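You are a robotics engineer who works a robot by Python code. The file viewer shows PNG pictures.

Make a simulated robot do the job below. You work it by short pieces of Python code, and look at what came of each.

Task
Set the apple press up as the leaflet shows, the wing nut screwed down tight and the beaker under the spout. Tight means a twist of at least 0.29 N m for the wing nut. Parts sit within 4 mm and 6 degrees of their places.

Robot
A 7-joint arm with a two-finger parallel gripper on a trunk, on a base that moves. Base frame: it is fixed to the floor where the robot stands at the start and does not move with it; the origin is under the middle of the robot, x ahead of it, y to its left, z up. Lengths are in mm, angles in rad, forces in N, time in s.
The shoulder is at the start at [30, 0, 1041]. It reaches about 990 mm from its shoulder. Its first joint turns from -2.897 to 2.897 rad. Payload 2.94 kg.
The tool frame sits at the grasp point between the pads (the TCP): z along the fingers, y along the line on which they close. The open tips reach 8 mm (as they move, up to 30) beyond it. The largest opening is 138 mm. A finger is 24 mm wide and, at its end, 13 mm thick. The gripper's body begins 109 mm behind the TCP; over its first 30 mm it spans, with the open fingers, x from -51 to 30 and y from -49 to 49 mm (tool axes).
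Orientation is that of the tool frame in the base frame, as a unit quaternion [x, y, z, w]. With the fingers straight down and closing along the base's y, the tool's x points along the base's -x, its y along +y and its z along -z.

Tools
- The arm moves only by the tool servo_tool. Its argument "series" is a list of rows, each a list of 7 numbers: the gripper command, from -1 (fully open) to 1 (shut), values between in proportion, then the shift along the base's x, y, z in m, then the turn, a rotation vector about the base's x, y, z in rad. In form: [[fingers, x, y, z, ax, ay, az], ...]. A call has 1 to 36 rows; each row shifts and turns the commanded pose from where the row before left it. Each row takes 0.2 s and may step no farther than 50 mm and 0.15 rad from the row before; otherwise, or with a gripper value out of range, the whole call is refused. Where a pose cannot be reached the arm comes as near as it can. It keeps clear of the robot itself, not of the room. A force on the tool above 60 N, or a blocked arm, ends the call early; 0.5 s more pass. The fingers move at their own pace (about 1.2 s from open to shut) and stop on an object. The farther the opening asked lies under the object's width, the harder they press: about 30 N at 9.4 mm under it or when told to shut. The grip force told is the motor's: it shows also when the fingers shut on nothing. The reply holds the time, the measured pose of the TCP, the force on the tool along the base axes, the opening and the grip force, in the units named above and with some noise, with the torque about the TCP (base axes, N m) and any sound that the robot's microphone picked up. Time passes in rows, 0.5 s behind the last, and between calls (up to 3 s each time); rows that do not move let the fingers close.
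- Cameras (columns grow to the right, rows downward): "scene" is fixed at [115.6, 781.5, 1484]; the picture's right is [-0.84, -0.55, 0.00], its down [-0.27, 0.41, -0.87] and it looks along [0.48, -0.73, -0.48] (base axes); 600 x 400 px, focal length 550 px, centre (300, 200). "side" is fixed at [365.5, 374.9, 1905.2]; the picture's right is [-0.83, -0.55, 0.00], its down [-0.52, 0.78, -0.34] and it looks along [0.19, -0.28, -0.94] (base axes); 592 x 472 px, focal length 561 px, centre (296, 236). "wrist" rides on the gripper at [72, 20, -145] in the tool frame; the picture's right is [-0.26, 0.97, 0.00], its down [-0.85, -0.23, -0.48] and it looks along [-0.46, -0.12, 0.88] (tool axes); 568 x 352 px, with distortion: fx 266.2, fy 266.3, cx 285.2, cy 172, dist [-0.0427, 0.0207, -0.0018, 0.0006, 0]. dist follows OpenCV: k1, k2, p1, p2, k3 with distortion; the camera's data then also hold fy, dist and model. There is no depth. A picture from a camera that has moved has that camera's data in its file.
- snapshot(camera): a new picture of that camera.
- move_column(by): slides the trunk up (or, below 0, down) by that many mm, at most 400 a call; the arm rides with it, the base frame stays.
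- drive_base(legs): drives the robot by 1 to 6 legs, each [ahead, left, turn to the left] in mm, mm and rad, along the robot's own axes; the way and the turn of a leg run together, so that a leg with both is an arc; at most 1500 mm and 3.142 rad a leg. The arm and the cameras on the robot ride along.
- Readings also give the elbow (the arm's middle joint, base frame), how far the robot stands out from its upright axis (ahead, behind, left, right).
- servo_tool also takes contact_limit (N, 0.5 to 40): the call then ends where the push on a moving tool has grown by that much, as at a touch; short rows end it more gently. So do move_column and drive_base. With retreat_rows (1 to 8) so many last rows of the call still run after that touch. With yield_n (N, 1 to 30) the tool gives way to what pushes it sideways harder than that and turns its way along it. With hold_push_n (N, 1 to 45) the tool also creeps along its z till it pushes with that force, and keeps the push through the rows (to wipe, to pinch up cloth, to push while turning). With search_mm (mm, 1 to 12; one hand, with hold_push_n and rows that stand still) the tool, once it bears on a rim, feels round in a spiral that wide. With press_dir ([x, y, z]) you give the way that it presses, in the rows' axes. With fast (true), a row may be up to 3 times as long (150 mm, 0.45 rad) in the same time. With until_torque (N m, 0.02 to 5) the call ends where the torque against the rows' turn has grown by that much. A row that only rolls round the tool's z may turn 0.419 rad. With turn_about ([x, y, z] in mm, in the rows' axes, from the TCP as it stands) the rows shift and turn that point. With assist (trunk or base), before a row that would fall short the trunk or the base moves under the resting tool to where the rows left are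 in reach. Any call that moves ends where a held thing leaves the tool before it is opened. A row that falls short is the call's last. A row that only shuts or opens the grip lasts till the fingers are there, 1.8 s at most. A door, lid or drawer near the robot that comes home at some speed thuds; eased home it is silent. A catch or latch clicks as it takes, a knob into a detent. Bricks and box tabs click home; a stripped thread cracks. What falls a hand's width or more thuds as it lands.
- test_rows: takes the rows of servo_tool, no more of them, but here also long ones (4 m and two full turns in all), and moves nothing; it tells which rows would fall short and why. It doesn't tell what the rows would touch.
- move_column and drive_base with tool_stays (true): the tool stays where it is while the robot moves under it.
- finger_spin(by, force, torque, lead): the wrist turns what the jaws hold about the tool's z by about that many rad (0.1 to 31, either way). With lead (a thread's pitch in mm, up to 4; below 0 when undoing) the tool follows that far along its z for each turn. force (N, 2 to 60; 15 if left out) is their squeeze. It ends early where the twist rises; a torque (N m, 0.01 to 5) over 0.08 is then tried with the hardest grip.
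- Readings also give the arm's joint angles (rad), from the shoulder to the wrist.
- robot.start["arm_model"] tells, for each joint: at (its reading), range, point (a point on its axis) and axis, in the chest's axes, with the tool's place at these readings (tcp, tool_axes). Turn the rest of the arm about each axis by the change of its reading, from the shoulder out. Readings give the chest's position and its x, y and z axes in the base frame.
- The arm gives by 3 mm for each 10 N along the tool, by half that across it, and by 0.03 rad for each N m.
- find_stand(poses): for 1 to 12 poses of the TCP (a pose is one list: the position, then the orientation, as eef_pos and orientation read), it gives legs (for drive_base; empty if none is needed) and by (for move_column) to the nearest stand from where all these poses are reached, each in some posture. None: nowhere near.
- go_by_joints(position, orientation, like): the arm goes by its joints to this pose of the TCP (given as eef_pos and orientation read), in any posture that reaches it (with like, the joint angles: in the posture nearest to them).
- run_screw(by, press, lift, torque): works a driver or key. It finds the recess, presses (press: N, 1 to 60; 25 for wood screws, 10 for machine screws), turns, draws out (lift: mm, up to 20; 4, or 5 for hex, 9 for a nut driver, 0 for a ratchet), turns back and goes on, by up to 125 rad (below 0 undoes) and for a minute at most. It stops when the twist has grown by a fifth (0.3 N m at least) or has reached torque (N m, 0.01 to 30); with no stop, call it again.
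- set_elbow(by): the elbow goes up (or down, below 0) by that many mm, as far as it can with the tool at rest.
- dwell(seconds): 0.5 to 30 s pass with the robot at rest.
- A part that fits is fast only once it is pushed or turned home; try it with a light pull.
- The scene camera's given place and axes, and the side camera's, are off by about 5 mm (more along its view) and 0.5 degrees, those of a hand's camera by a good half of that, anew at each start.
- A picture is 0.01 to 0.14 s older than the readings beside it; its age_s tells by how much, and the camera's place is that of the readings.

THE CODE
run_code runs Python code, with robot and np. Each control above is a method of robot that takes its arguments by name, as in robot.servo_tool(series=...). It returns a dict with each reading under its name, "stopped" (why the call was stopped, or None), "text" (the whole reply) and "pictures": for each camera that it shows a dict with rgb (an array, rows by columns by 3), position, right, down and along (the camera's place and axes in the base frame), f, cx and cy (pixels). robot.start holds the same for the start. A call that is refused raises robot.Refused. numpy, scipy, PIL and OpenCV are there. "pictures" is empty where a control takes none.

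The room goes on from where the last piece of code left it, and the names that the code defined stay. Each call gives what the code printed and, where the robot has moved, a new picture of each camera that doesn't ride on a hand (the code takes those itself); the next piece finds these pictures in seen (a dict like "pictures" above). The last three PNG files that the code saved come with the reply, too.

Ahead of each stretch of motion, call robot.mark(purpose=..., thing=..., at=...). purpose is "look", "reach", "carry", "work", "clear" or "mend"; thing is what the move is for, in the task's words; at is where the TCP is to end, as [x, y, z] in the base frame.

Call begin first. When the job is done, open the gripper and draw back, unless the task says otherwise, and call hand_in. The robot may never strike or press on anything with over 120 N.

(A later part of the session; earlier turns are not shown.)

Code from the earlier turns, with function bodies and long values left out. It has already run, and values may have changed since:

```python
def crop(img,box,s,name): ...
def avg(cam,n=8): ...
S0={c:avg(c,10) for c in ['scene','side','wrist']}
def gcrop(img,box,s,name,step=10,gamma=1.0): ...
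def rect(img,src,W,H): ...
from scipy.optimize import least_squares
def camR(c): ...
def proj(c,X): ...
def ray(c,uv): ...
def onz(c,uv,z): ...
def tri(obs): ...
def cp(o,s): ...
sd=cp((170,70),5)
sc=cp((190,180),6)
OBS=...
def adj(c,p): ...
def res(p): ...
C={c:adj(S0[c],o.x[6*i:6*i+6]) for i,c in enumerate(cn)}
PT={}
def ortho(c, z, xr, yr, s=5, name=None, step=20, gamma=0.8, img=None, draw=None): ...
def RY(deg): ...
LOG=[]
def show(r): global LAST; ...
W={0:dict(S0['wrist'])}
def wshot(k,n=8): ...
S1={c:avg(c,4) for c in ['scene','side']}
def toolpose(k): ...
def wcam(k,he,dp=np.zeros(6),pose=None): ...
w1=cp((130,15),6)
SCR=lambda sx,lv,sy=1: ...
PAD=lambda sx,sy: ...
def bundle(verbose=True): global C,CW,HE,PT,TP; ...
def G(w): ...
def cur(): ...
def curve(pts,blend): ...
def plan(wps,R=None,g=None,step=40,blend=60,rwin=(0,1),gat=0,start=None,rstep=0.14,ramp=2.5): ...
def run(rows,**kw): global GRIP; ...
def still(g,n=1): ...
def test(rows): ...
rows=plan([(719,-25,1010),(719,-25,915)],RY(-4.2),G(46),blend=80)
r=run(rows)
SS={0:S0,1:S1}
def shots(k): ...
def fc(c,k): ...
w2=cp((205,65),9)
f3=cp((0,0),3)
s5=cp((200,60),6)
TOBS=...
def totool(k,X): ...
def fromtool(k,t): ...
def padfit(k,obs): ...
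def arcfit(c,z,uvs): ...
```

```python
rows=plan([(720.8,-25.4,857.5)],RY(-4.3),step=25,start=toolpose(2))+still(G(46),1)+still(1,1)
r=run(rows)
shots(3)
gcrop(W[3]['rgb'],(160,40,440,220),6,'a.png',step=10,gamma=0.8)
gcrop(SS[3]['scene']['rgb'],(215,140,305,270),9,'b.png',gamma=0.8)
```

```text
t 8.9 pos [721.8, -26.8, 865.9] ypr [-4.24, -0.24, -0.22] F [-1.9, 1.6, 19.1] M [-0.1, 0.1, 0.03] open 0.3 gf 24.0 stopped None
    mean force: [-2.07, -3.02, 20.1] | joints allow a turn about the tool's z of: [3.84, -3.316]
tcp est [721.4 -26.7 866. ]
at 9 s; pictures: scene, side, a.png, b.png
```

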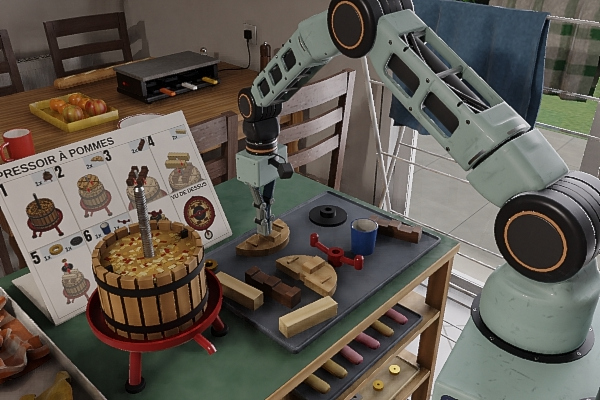

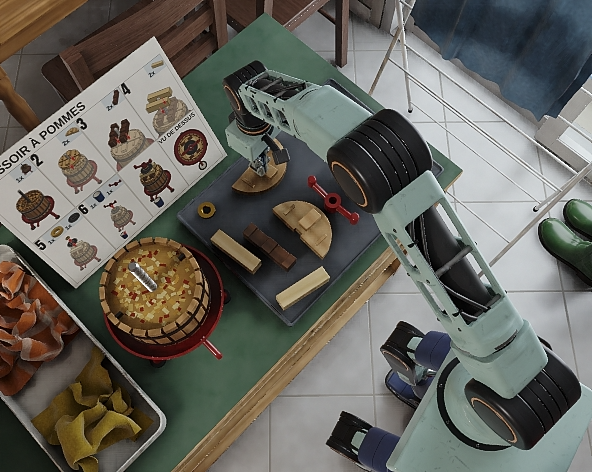

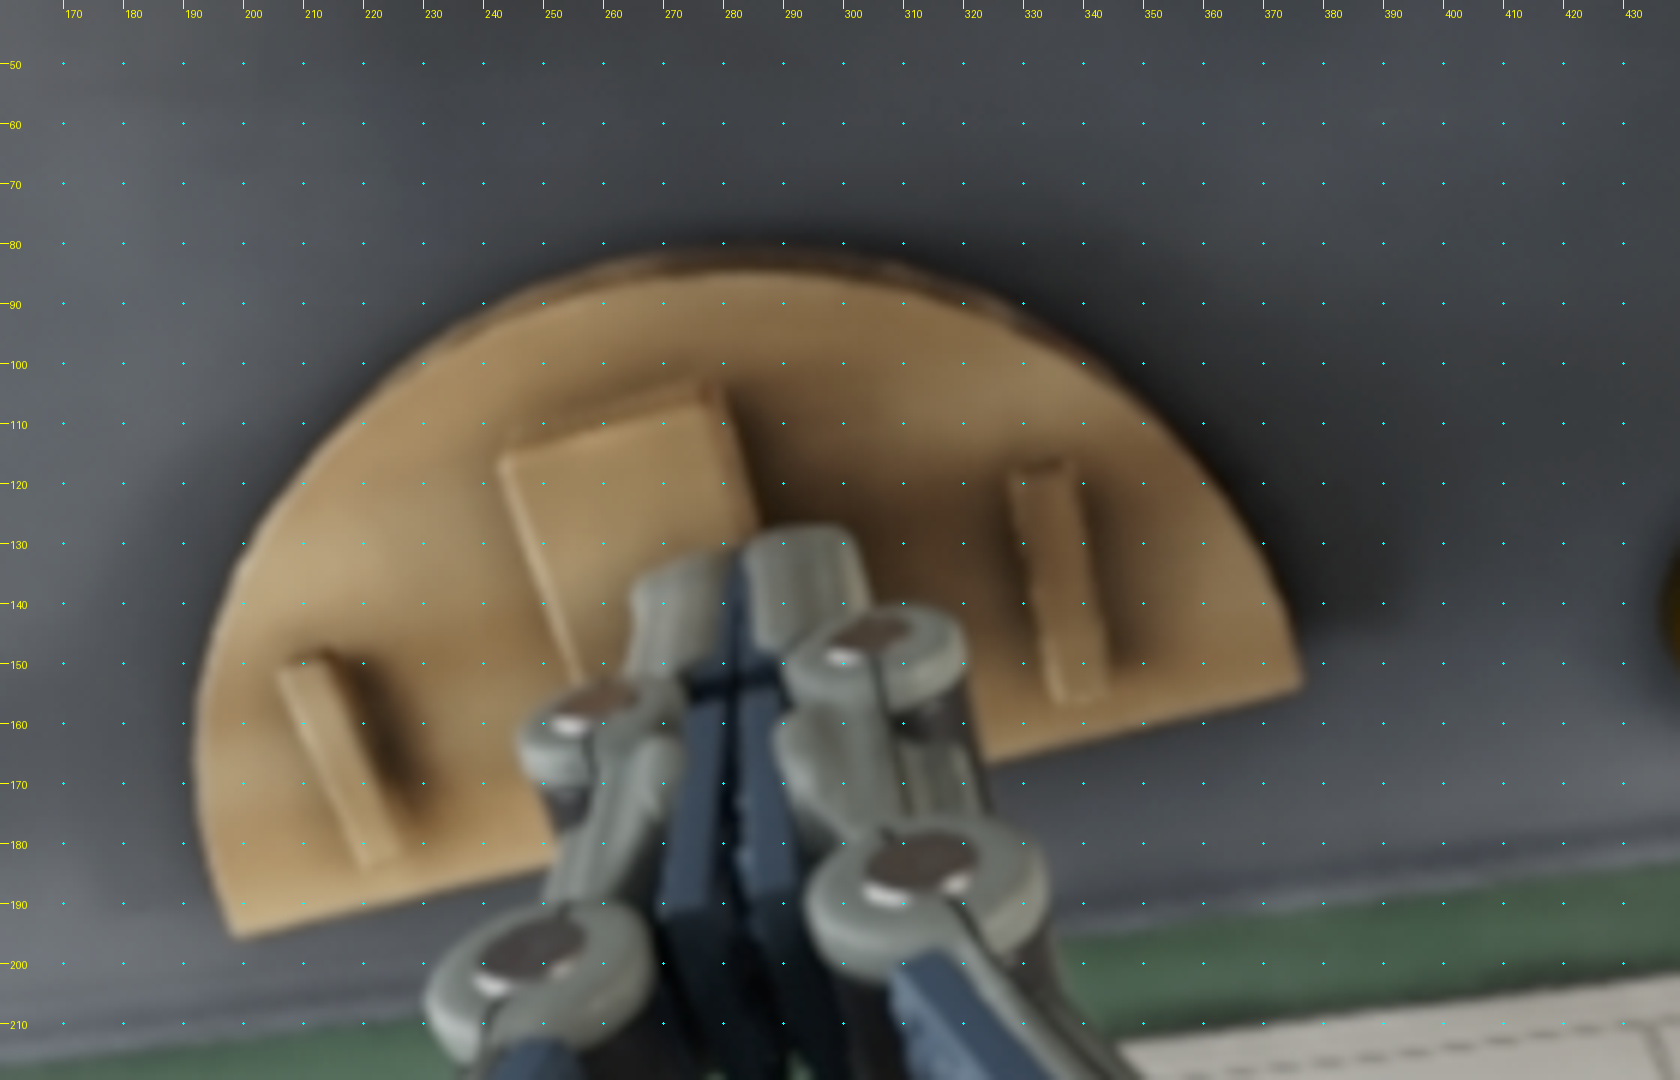

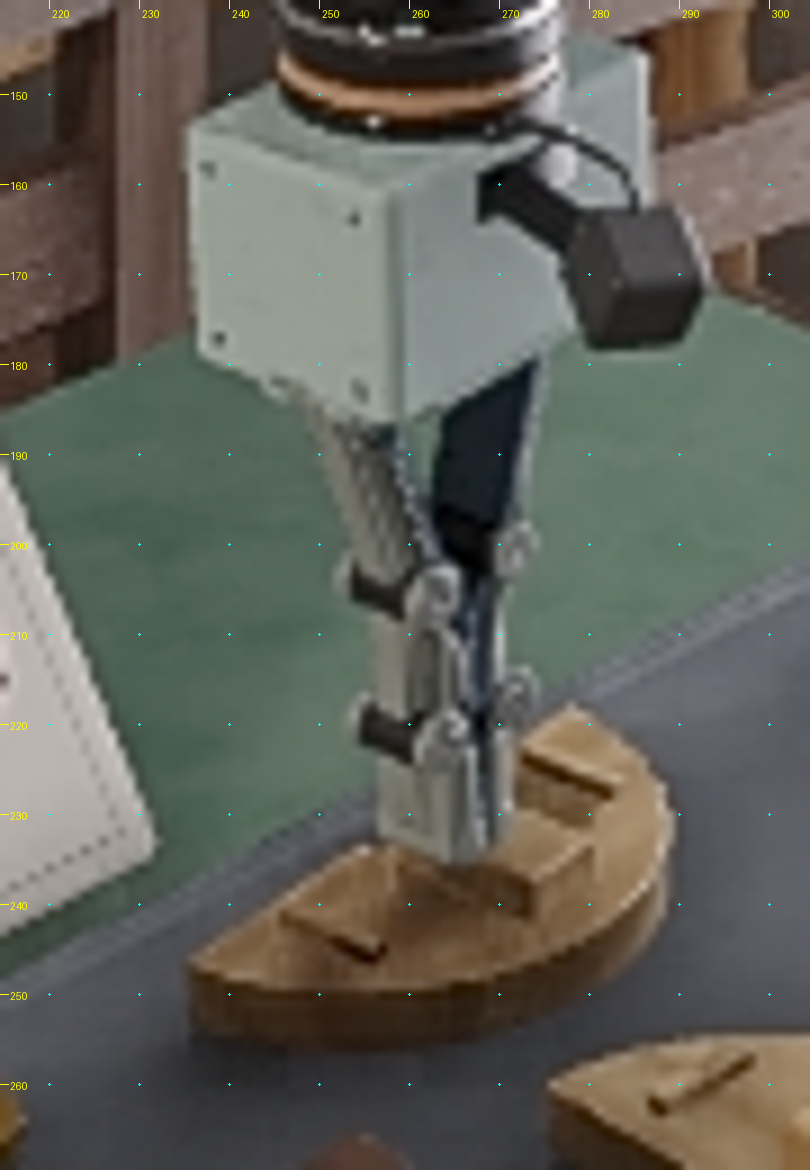

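```python
for x in rows: print([round(v,4) for v in x])
print(r['text']); print(LOG[-2]['text'])
```

```text
[0.3333, 0.0, -0.0003, -0.0086, 0.0006, 0.0002, -0.0004]
[0.3333, 0.0, -0.0008, -0.0209, 0.0015, 0.0004, -0.0011]
[0.3333, 0.0, -0.0008, -0.0209, 0.0015, 0.0004, -0.0011]
[0.3333, 0.0, -0.0003, -0.0086, 0.0006, 0.0002, -0.0004]
[0.3333, 0, 0, 0, 0, 0, 0]
[1.0, 0, 0, 0, 0, 0, 0]
time: 8.9
eef_pos: [721.8, -26.8, 865.9]
orientation: [0.037, 0.999, -0.002, 0.002]
force: [-1.9, 1.6, 19.1]
mean force: [-2.07, -3.02, 20.1]
moment: [-0.1, 0.1, 0.03]
opening: 0.3
gripper_force: 24.0
joint angles: [0.281, 0.935, -0.079, 1.342, 0.079, 0.866, -0.3]
elbow: [454.1, 78.8, 1338.5]
joints allow a turn about the tool's z of: [3.84, -3.316]
trunk travel left (down, up): [-371.0, 83.0]
robot x, y, heading: [121.6, 164.5, 0.006]
stands out: [647.0, 283.0, 283.0, 283.0]
chest position: [123.1, 164.8, 1150.6]
chest axes: [[1.0, 0.0029, 0.002], [-0.0029, 1.0, -0.0007], [-0.002, 0.0007, 1.0]]
time: 7.1
eef_pos: [720.5, -23.1, 917.2]
orientation: [0.037, 0.999, -0.002, 0.001]
force: [-0.3, 0.4, 0.2]
moment: [-0.03, -0.04, 0.0]
opening: 45.9
gripper_force: 0.0
joint angles: [0.271, 0.843, -0.086, 1.353, 0.073, 0.948, -0.293]
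elbow: [437.5, 85.6, 1367.2]
joints allow a turn about the tool's z of: [3.84, -3.316]
trunk travel left (down, up): [-371.0, 83.0]
robot x, y, heading: [121.6, 164.4, 0.004]
stands out: [647.0, 283.0, 283.0, 283.0]
chest position: [126.0, 165.1, 1151.3]
chest axes: [[1.0, 0.0026, 0.0001], [-0.0026, 1.0, 0.0], [-0.0001, 0.0, 1.0]]
at 9 s; pictures: none, as the robot has not moved
```

```python
w3=cp((160,40),6); s6=cp((215,140),9)
TOBS+=[(3,'scene',SCR(-1,0),s6(219,338)),(3,'scene',SCR(1,0),s6(360,388)),(3,'scene',SCR(-1,1),s6(208,167)),(3,'scene',SCR(1,1),s6(354,218))]
OBS['A1n']={3:w3(231,941),'scene':s6(574,702)}
OBS['A2n']={3:w3(1307,686),'scene':s6(188,963)}
OBS['hA2n']={3:w3(497,458),'scene':s6(594,846)}
OBS['hA3n']={3:w3(703,403),'scene':s6(528,881)}
bundle(['A','hA'])
padfit(3,[(3,1,-1,w3(738,548)),(3,1,1,w3(738,548)),('scene',1,1,s6(484,855))])
print(arcfit(C[3],PT['A2n'][2],[w3(*u) for u in [(222,905),(194,750),(238,575),(330,440),(470,335),(620,283),(750,270),(900,290),(1100,380),(1230,510),(1295,645)]]))
print(W[3]['position'],W[2]['position'])
gcrop(SS[3]['side']['rgb'],(215,100,305,210),10,'b.png',gamma=0.8)
```

```text
scene [-3.3  6.3  2.4] [0.01, 0.18, -0.7] [1.7 2.2 2.5]
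side [-1.4  0.9 -1.2] [-0.14, -0.11, 0.05] [1.3 2.1 1.8]
wrist [-2.1 -2.1  1.4] [0.17, -0.04, -0.2] [0.5 0.4 1.4]
tool [ 21.   48.3 123.2 165.1  11.9  69.3   7.5]
{0: [0.1, -0.3, -0.0], 1: [0.2, 0.5, -0.1], 2: [-0.4, -0.2, 0.0], 3: [0.1, -0.0, 0.1]}
A1 [ 750.7 -102.3  825.4] [1.1 0.9 1.9] [-0.1 -0.5  0.  -0.1 -0.1 -0.1  0.4 -0.5]
A2 [761.6  45.8 825.5] [0.9 0.7 1.9] [-0.3  0.2 -0.3 -0.5 -0.2 -0.1 -0.2  0.1 -0.  -0.2]
hA1 [742.2 -40.3 834.5] [1.  0.8 2.2] [-0.6 -0.3  0.1 -0.3 -1.1 -0.6  0.2 -0.1]
hA2 [697.6 -36.3 837.9] [0.8 0.7 2. ] [ 0.3  0.2  0.7 -0.   0.2  0.2]
hA3 [699.2 -10.4 839.8] [0.7 0.6 1.9] [-0.2  0.4  0.  -0.2 -0.1  0. ]
hA4 [742.9 -14.6 836.9] [1.  0.7 2.3] [-0.6  0.1 -0.5 -0.5  0.2 -1.  -0.4 -0.1]
A1n [ 744.3 -112.1  828.1] [1.4 1.7 2.8] [-0.1 -0.1 -0.3 -0. ]
A2n [755.2  34.1 826.2] [0.9 0.6 1.9] [-0.  -0.1 -0.2 -0.1]
hA2n [692.5 -48.1 836.2] [0.7 0.7 2.1] [0.1 0.1 0.4 0. ]
hA3n [693.7 -24.1 838.6] [0.7 0.6 2. ] [0.1 0.1 1.  0.1]
[ 0.1  0.1 -0.1  0.1 -0.   0.1 -0.2  0.1 -0.1 -0.1  0.1 -0.1  0.   0.   0.2  0.2 -0.2 -0.  -0.2 -0.3  0.   0.1  0.1  0.   0.  -0.2 -0.1  0.1  0.  -0.3 -0.5
  0.4  0.2 -0.1  0.  -0.   0.1 -0.2 -0.2  0.   0.2 -0.  -0.2  0.1  0.  -0.1  0.1 -0.1  0.1 -0.   0.  -0.  -0.2  0.   0.1  0.3 -0.1  0.  -0.1 -0.1]
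[ 0.  25.9  0.2] [-0.  -0.1  0.1 -0.1  0.2 -0.2]
(array([753.7, -39.7,  73.4]), array([-0.1,  0.2, -0.2, -0.1,  0.2,  0.1,  0.1, -0.2, -0.1, -0.1,  0.2]))
[ 650.3   -0.8 1010.8] [ 650.4    2.4 1060.6]
at 9 s; pictures: b.png
```

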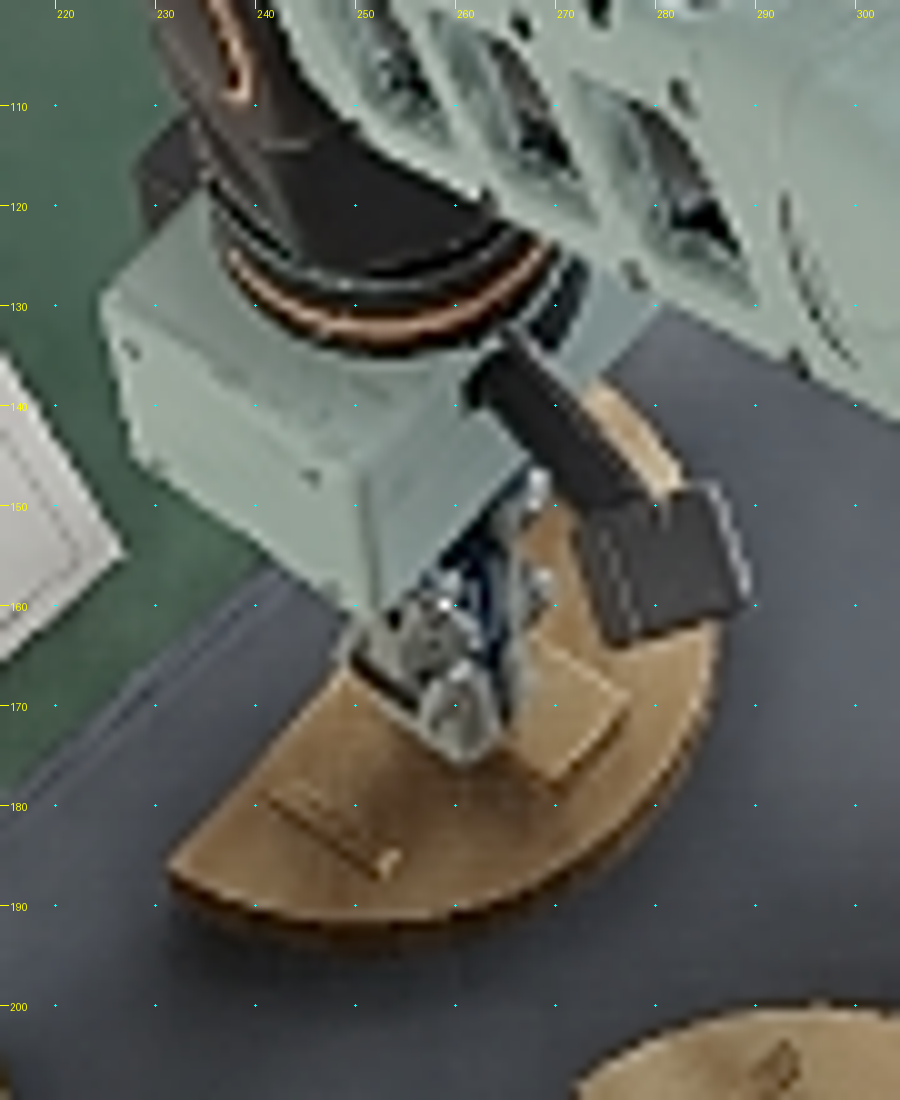

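```python
robot.mark(purpose='mend',thing='first half plate',at=[714.8,-36.6,857.5])
rows=[[1,0,0,.010,0,0,0],[1,-.001,-.002,.008,0,0,0],[1,-.003,-.004,0,0,0,0],[G(46),-.002,-.004,0,0,0,0],[G(46),0,-.001,0,0,0,0]]
r=run(rows); print(r['chest position'])
shots(4)
gcrop(W[4]['rgb'],(160,40,440,220),6,'a.png',step=10,gamma=0.8)
```

```text
t 9.7 pos [716.9, -29.7, 872.5] ypr [-4.36, 0.01, 0.23] F [-0.3, 0.5, -0.8] M [0.05, -0.04, -0.01] open 0.3 gf 23.2 stopped stopped in row 3: the held thing left the tool; the commanded pose is now the measured one
    joints allow a turn about the tool's z of: [3.84, -3.316] | stopped in row 3: the held thing left the tool; the commanded pose is now the measured one
[125.2, 164.3, 1151.0]
tcp est [716.6 -30.3 873.3]
at 10 s; pictures: scene, side, a.png
```

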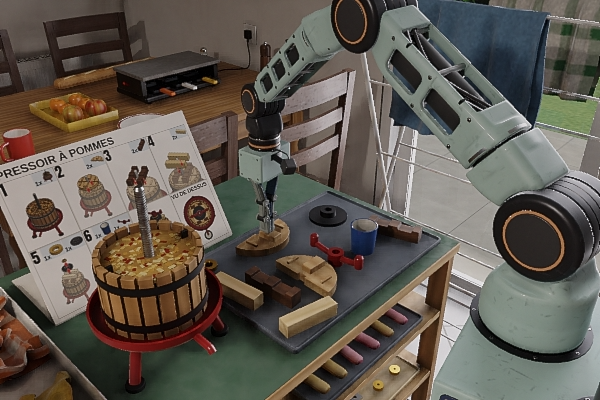

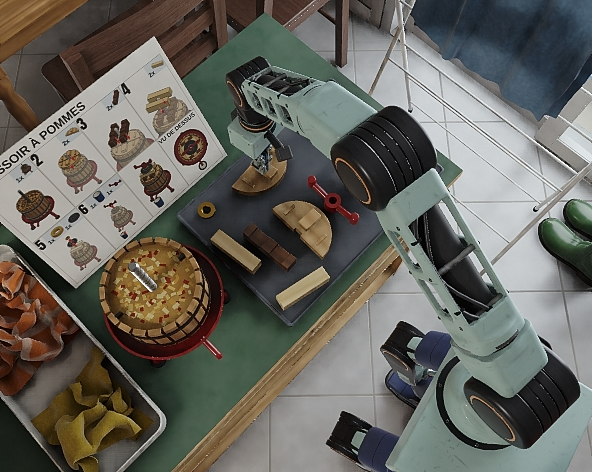

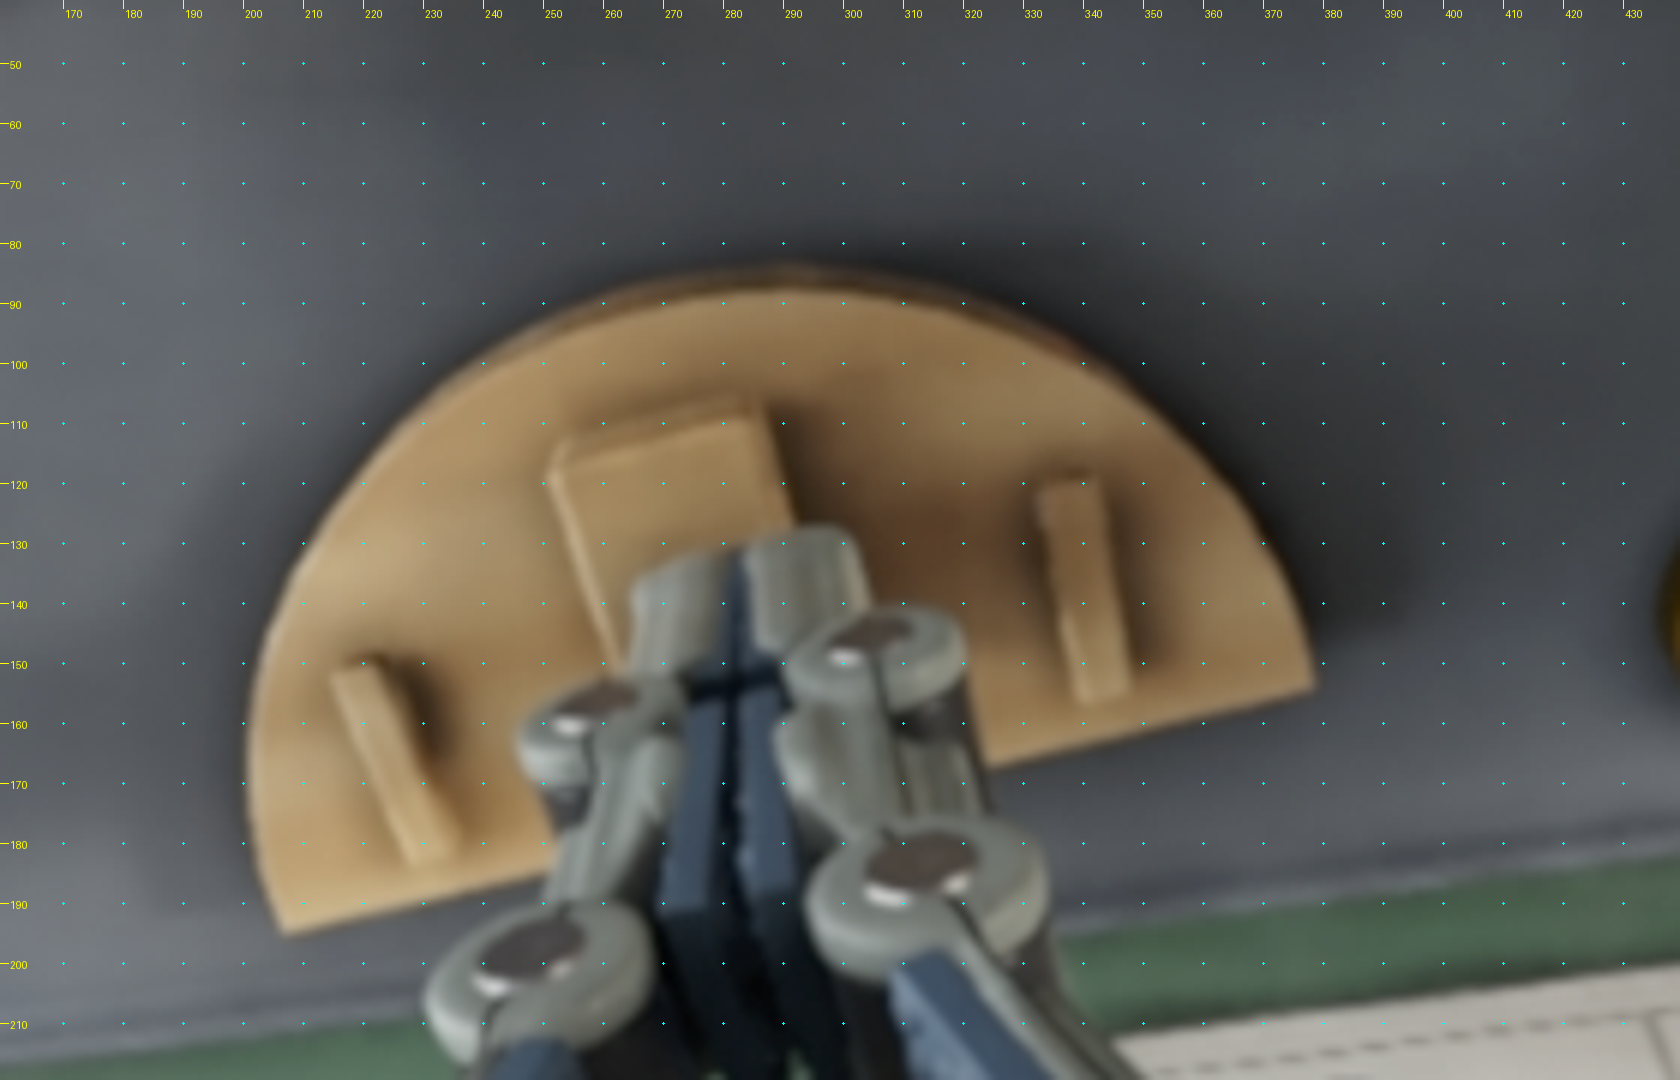

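```python
def live(k):
    C[k]=wcam(k,HE); return C[k]
live(4)
a=onz(C[4],w3(281,938),826); b=onz(C[4],w3(1320,687),826); print(a,b,(a+b)/2,np.degrees(np.arctan2(-(b-a)[0],(b-a)[1])))
p,Rt=toolpose(4)
d=(np.array([714.5,-36.6,873.3])-p)/1000; rv=(RY(-4.3)*Rt.inv()).as_rotvec()
rows=[[G(46),*(d/2),*(rv/2)],[G(46),*(d/2),*(rv/2)]]+still(G(46),1)
rows=[[float(v) for v in x] for x in rows]+[[G(46),0,0,-.005,0,0,0]]*3
r=run(rows,contact_limit=6)
shots(5)
gcrop(W[5]['rgb'],(160,40,440,220),6,'a.png',step=10,gamma=0.8)
gcrop(SS[5]['scene']['rgb'],(215,140,305,270),9,'b.png',gamma=0.8)
```

```text
[ 745.3 -113.5  826. ] [755.3  34.  826. ] [750.3 -39.8 826. ] -3.8635309545991228
t 11.4 pos [715.7, -36.6, 858.5] ypr [-4.36, 0.01, 0.23] F [0.4, 0.0, 0.8] M [0.02, 0.01, -0.01] open 46.2 gf 0.1 stopped None
    joints allow a turn about the tool's z of: [3.84, -3.316]
tcp est [715.1 -37.1 858.3]
at 11 s; pictures: scene, side, a.png, b.png
```

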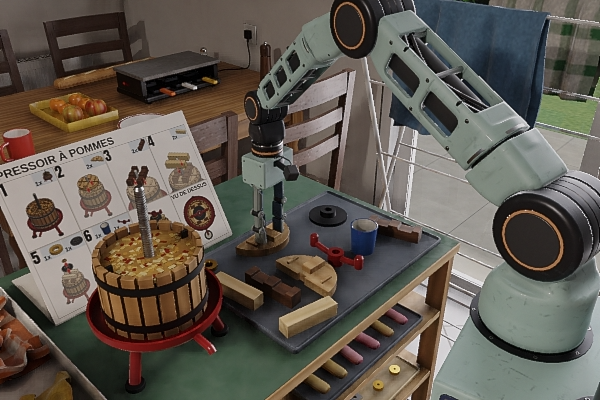

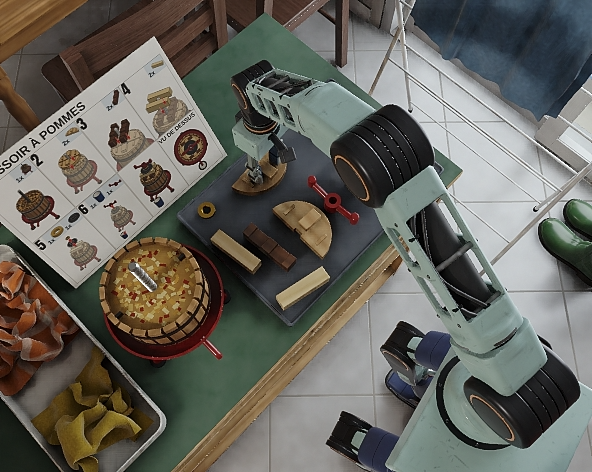

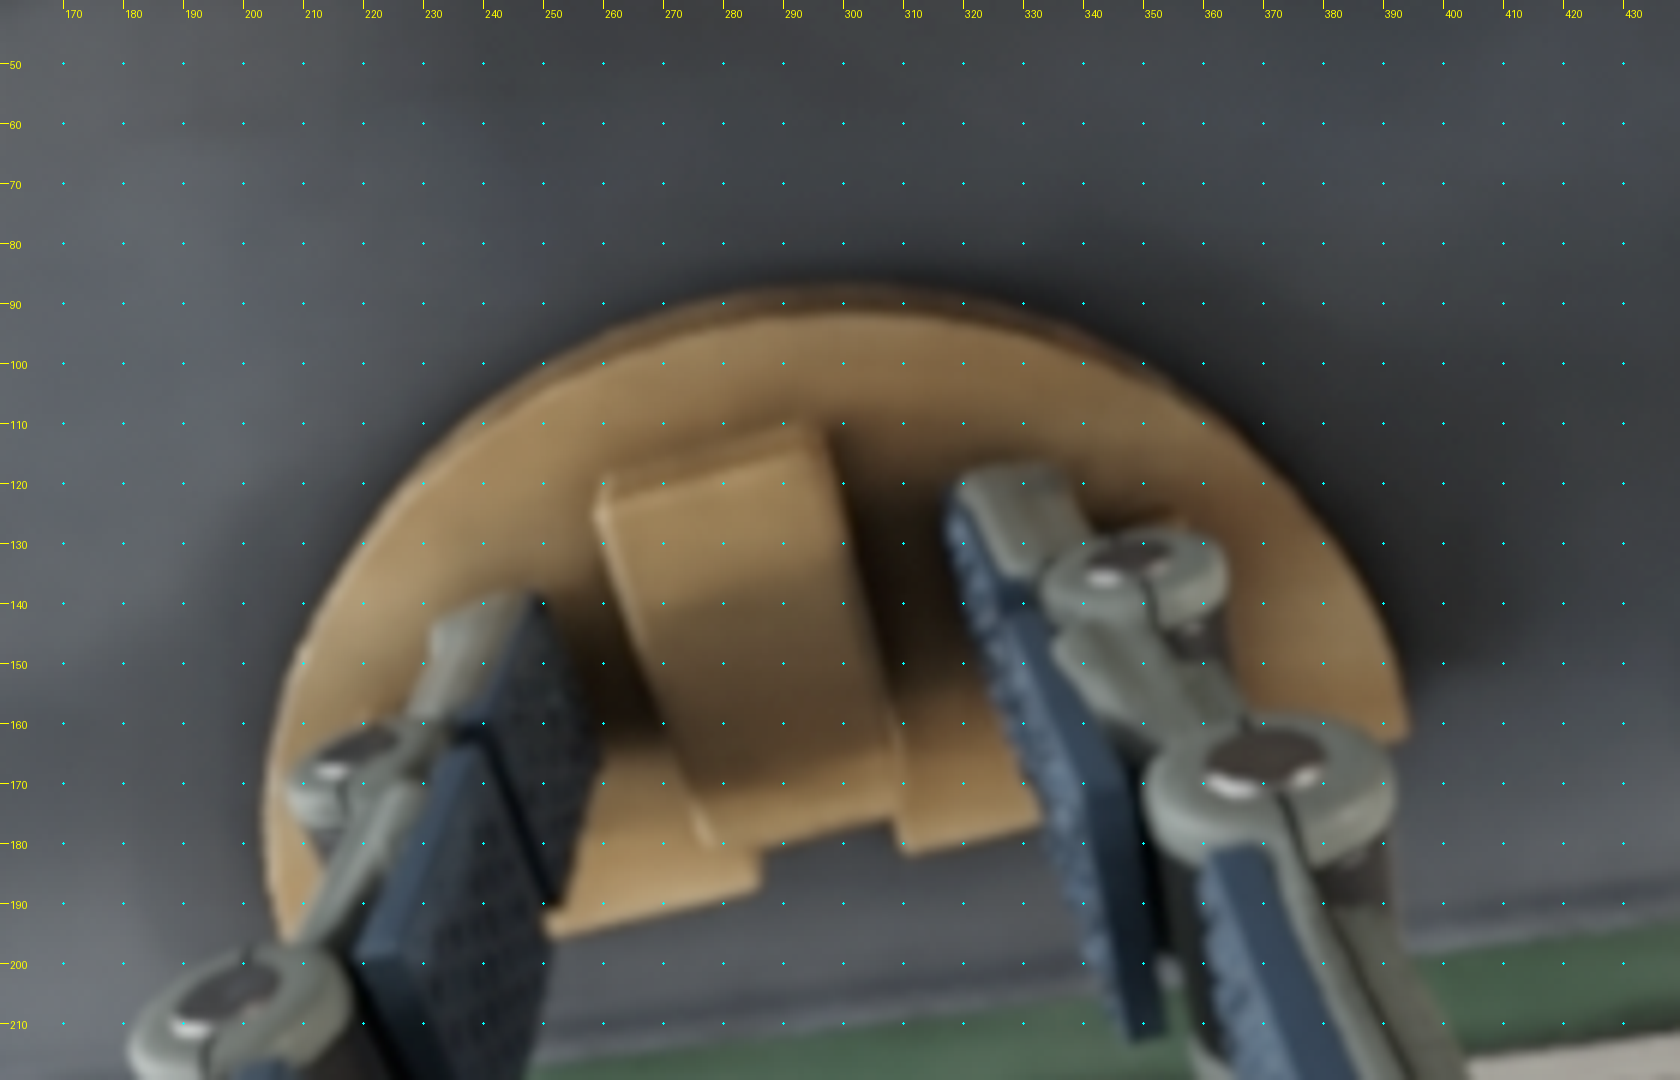

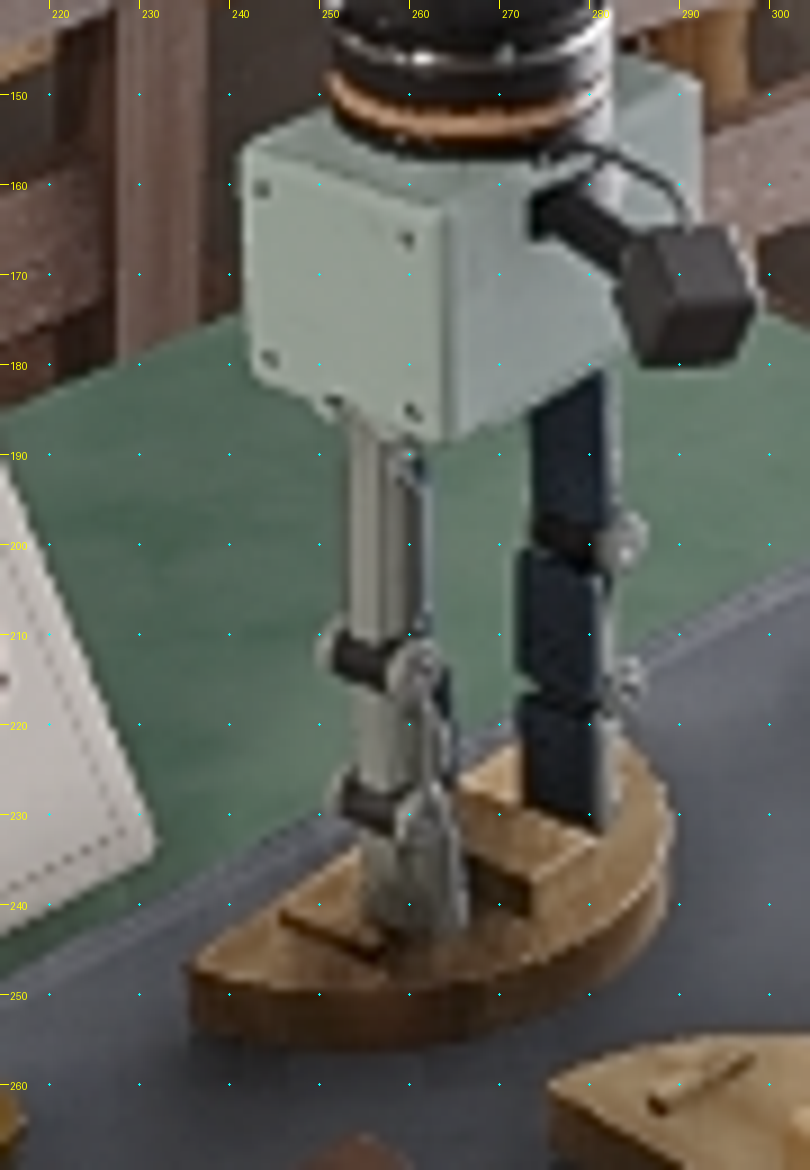

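```python
r=run([[G(46),0,0,-.001,0,0,0]]*7+[[G(46),0,0,.0008,0,0,0]],contact_limit=2.5,retreat_rows=1)
r=run(still(G(30))+still(G(20))+still(G(20),2))
shots(6)
gcrop(W[6]['rgb'],(160,40,440,220),6,'a.png',step=10,gamma=0.8)
gcrop(SS[6]['scene']['rgb'],(215,140,305,270),9,'b.png',gamma=0.8)
```

```text
t 13.3 pos [713.8, -37.1, 856.6] ypr [-4.36, 0.01, 0.23] F [-0.5, 0.0, -0.6] M [0.0, -0.01, 0.01] open 46.2 gf 0.1 stopped None
    joints allow a turn about the tool's z of: [3.84, -3.316] | a touch in row 5; it went on from row 8
t 14.9 pos [713.9, -37.2, 856.7] ypr [-4.36, 0.01, 0.23] F [-0.7, 0.6, -0.1] M [0.0, 0.01, 0.0] open 25.2 gf 13.3 stopped None
    mean force: [0.07, -0.13, 0.06] | joints allow a turn about the tool's z of: [3.84, -3.316]
tcp est [713.6 -37.2 857.1]
at 15 s; pictures: scene, side, a.png, b.png
```

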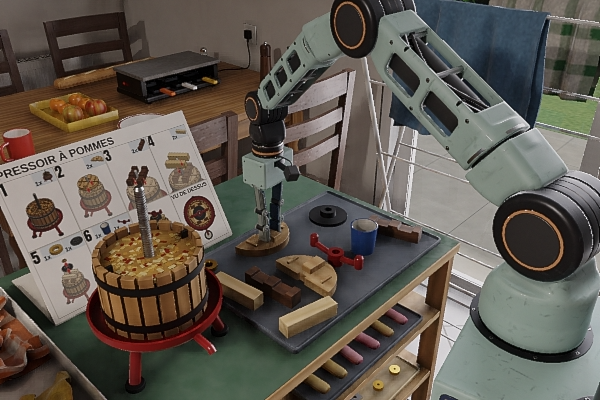

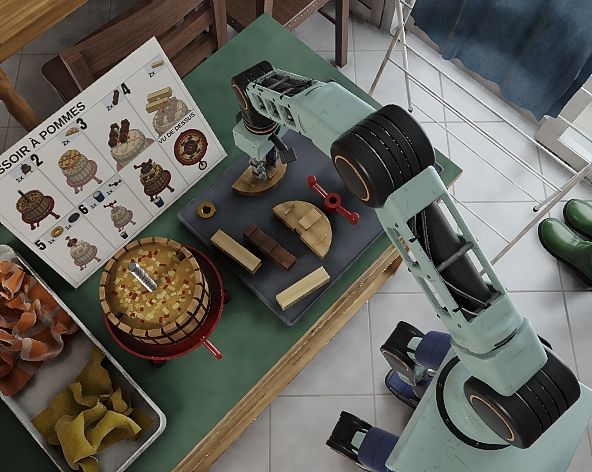

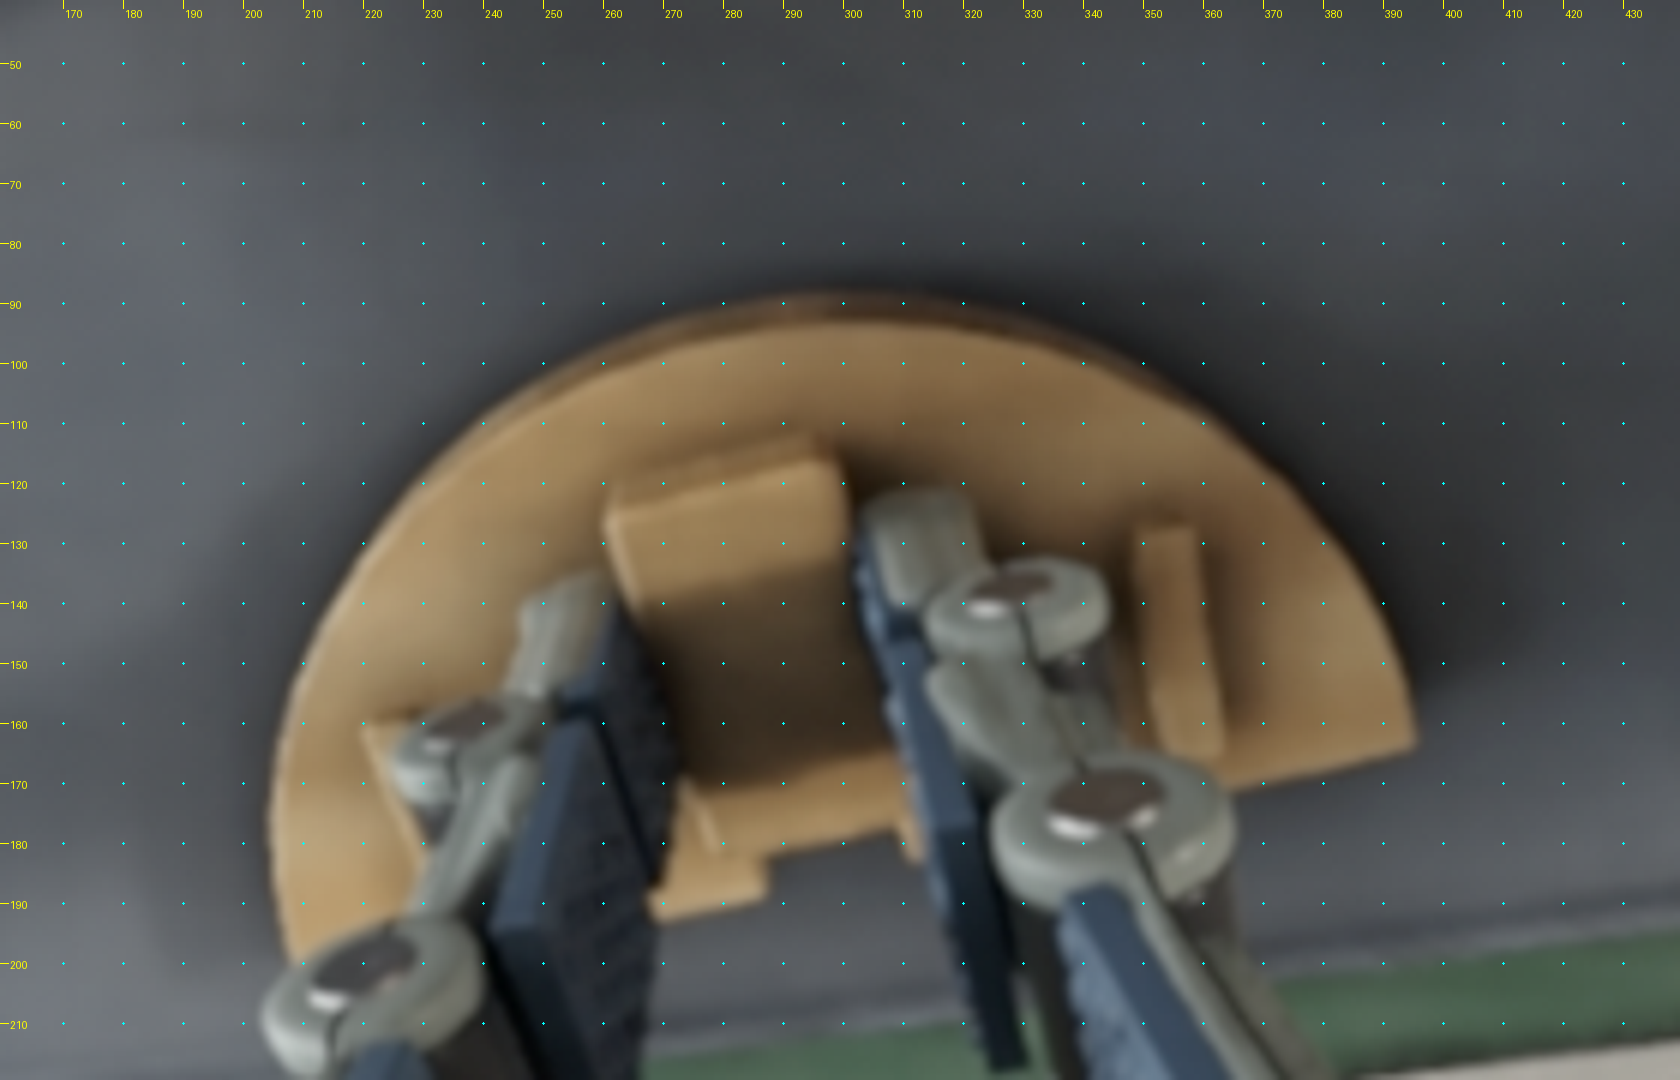

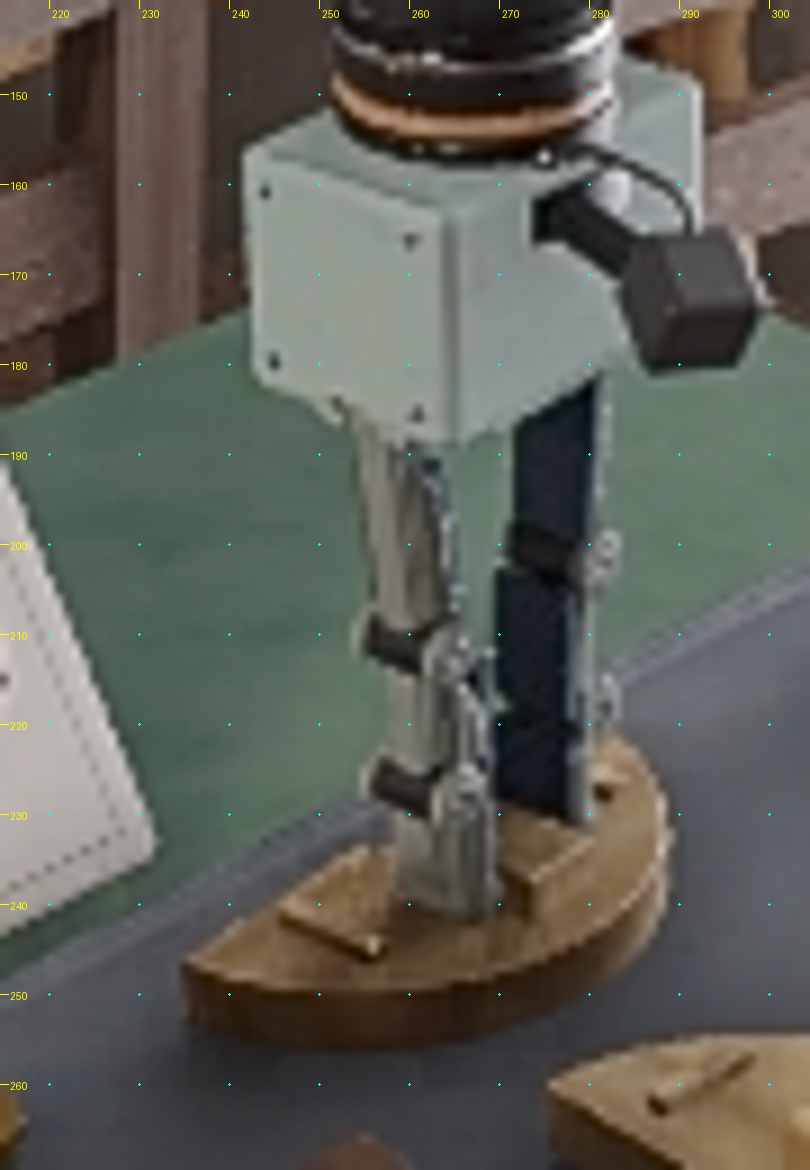

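```python
live(6)
cA,_=arcfit(C[6],826.2,[w3(*u) for u in [(285,945),(270,820),(295,675),(380,525),(520,408),(680,345),(860,321),(1050,348),(1240,450),(1355,585),(1408,700)]]); print(cA,_)
tA=totool(6,np.array([cA[0],cA[1],826.2])); print('arc centre in tool',tA)
for u in [(650,922),(768,898),(1419,746),(1228,793),(765,857),(895,829)]: print(totool(6,onz(C[6],w3(*u),826.2)))
AX=np.array([699.2,309.7]); YAW=-10.2
def pp(u,v,z):
    a=np.radians(YAW); return np.array([AX[0]+u*np.cos(a)-v*np.sin(a),AX[1]+u*np.sin(a)+v*np.cos(a),z])
robot.mark(purpose='carry',thing='first half plate',at=[float(x) for x in pp(-40,0,1034)])
rows=plan([(711,-35,950),pp(-56,-175,1078),pp(-55,0,1072)],RY(YAW),blend=[70,70],rwin=(.1,.6),step=40)
if 'every row' in test(rows):
    r=run(rows); shots(7)
    gcrop(W[7]['rgb'],(120,20,480,290),5,'a.png',step=10,gamma=0.8)
    gcrop(SS[7]['scene']['rgb'],(80,90,230,300),7,'b.png',gamma=0.8)
    gcrop(SS[7]['side']['rgb'],(85,225,245,380),8,'c.png',gamma=0.8)
```

```text
[752.5 -40.2  73.3] [-0.1 -0.3  0.   0.4  0.3 -0.2 -0.2  0.  -0.1 -0.3  0.4]
arc centre in tool [-39.1  -0.1  30.8]
[-36.1 -24.8  30.8]
[-36.5  -9.1  30.8]
[-36.1  73.8  30.9]
[-36.5  50.2  30.9]
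[-30.4  -7.9  30.8]
[-30.7   9.   30.9]
15 rows: every row is in reach
t 18.3 pos [646.6, 321.6, 1070.1] ypr [-10.33, -0.04, -0.46] F [-0.6, 0.3, -1.2] M [-0.03, 0.02, 0.03] open 25.2 gf 12.3 stopped None
    joints allow a turn about the tool's z of: [3.316, -4.189]
tcp est [ 646.   321.1 1070. ]
at 18 s; pictures: scene, side, a.png, b.png, c.png
```

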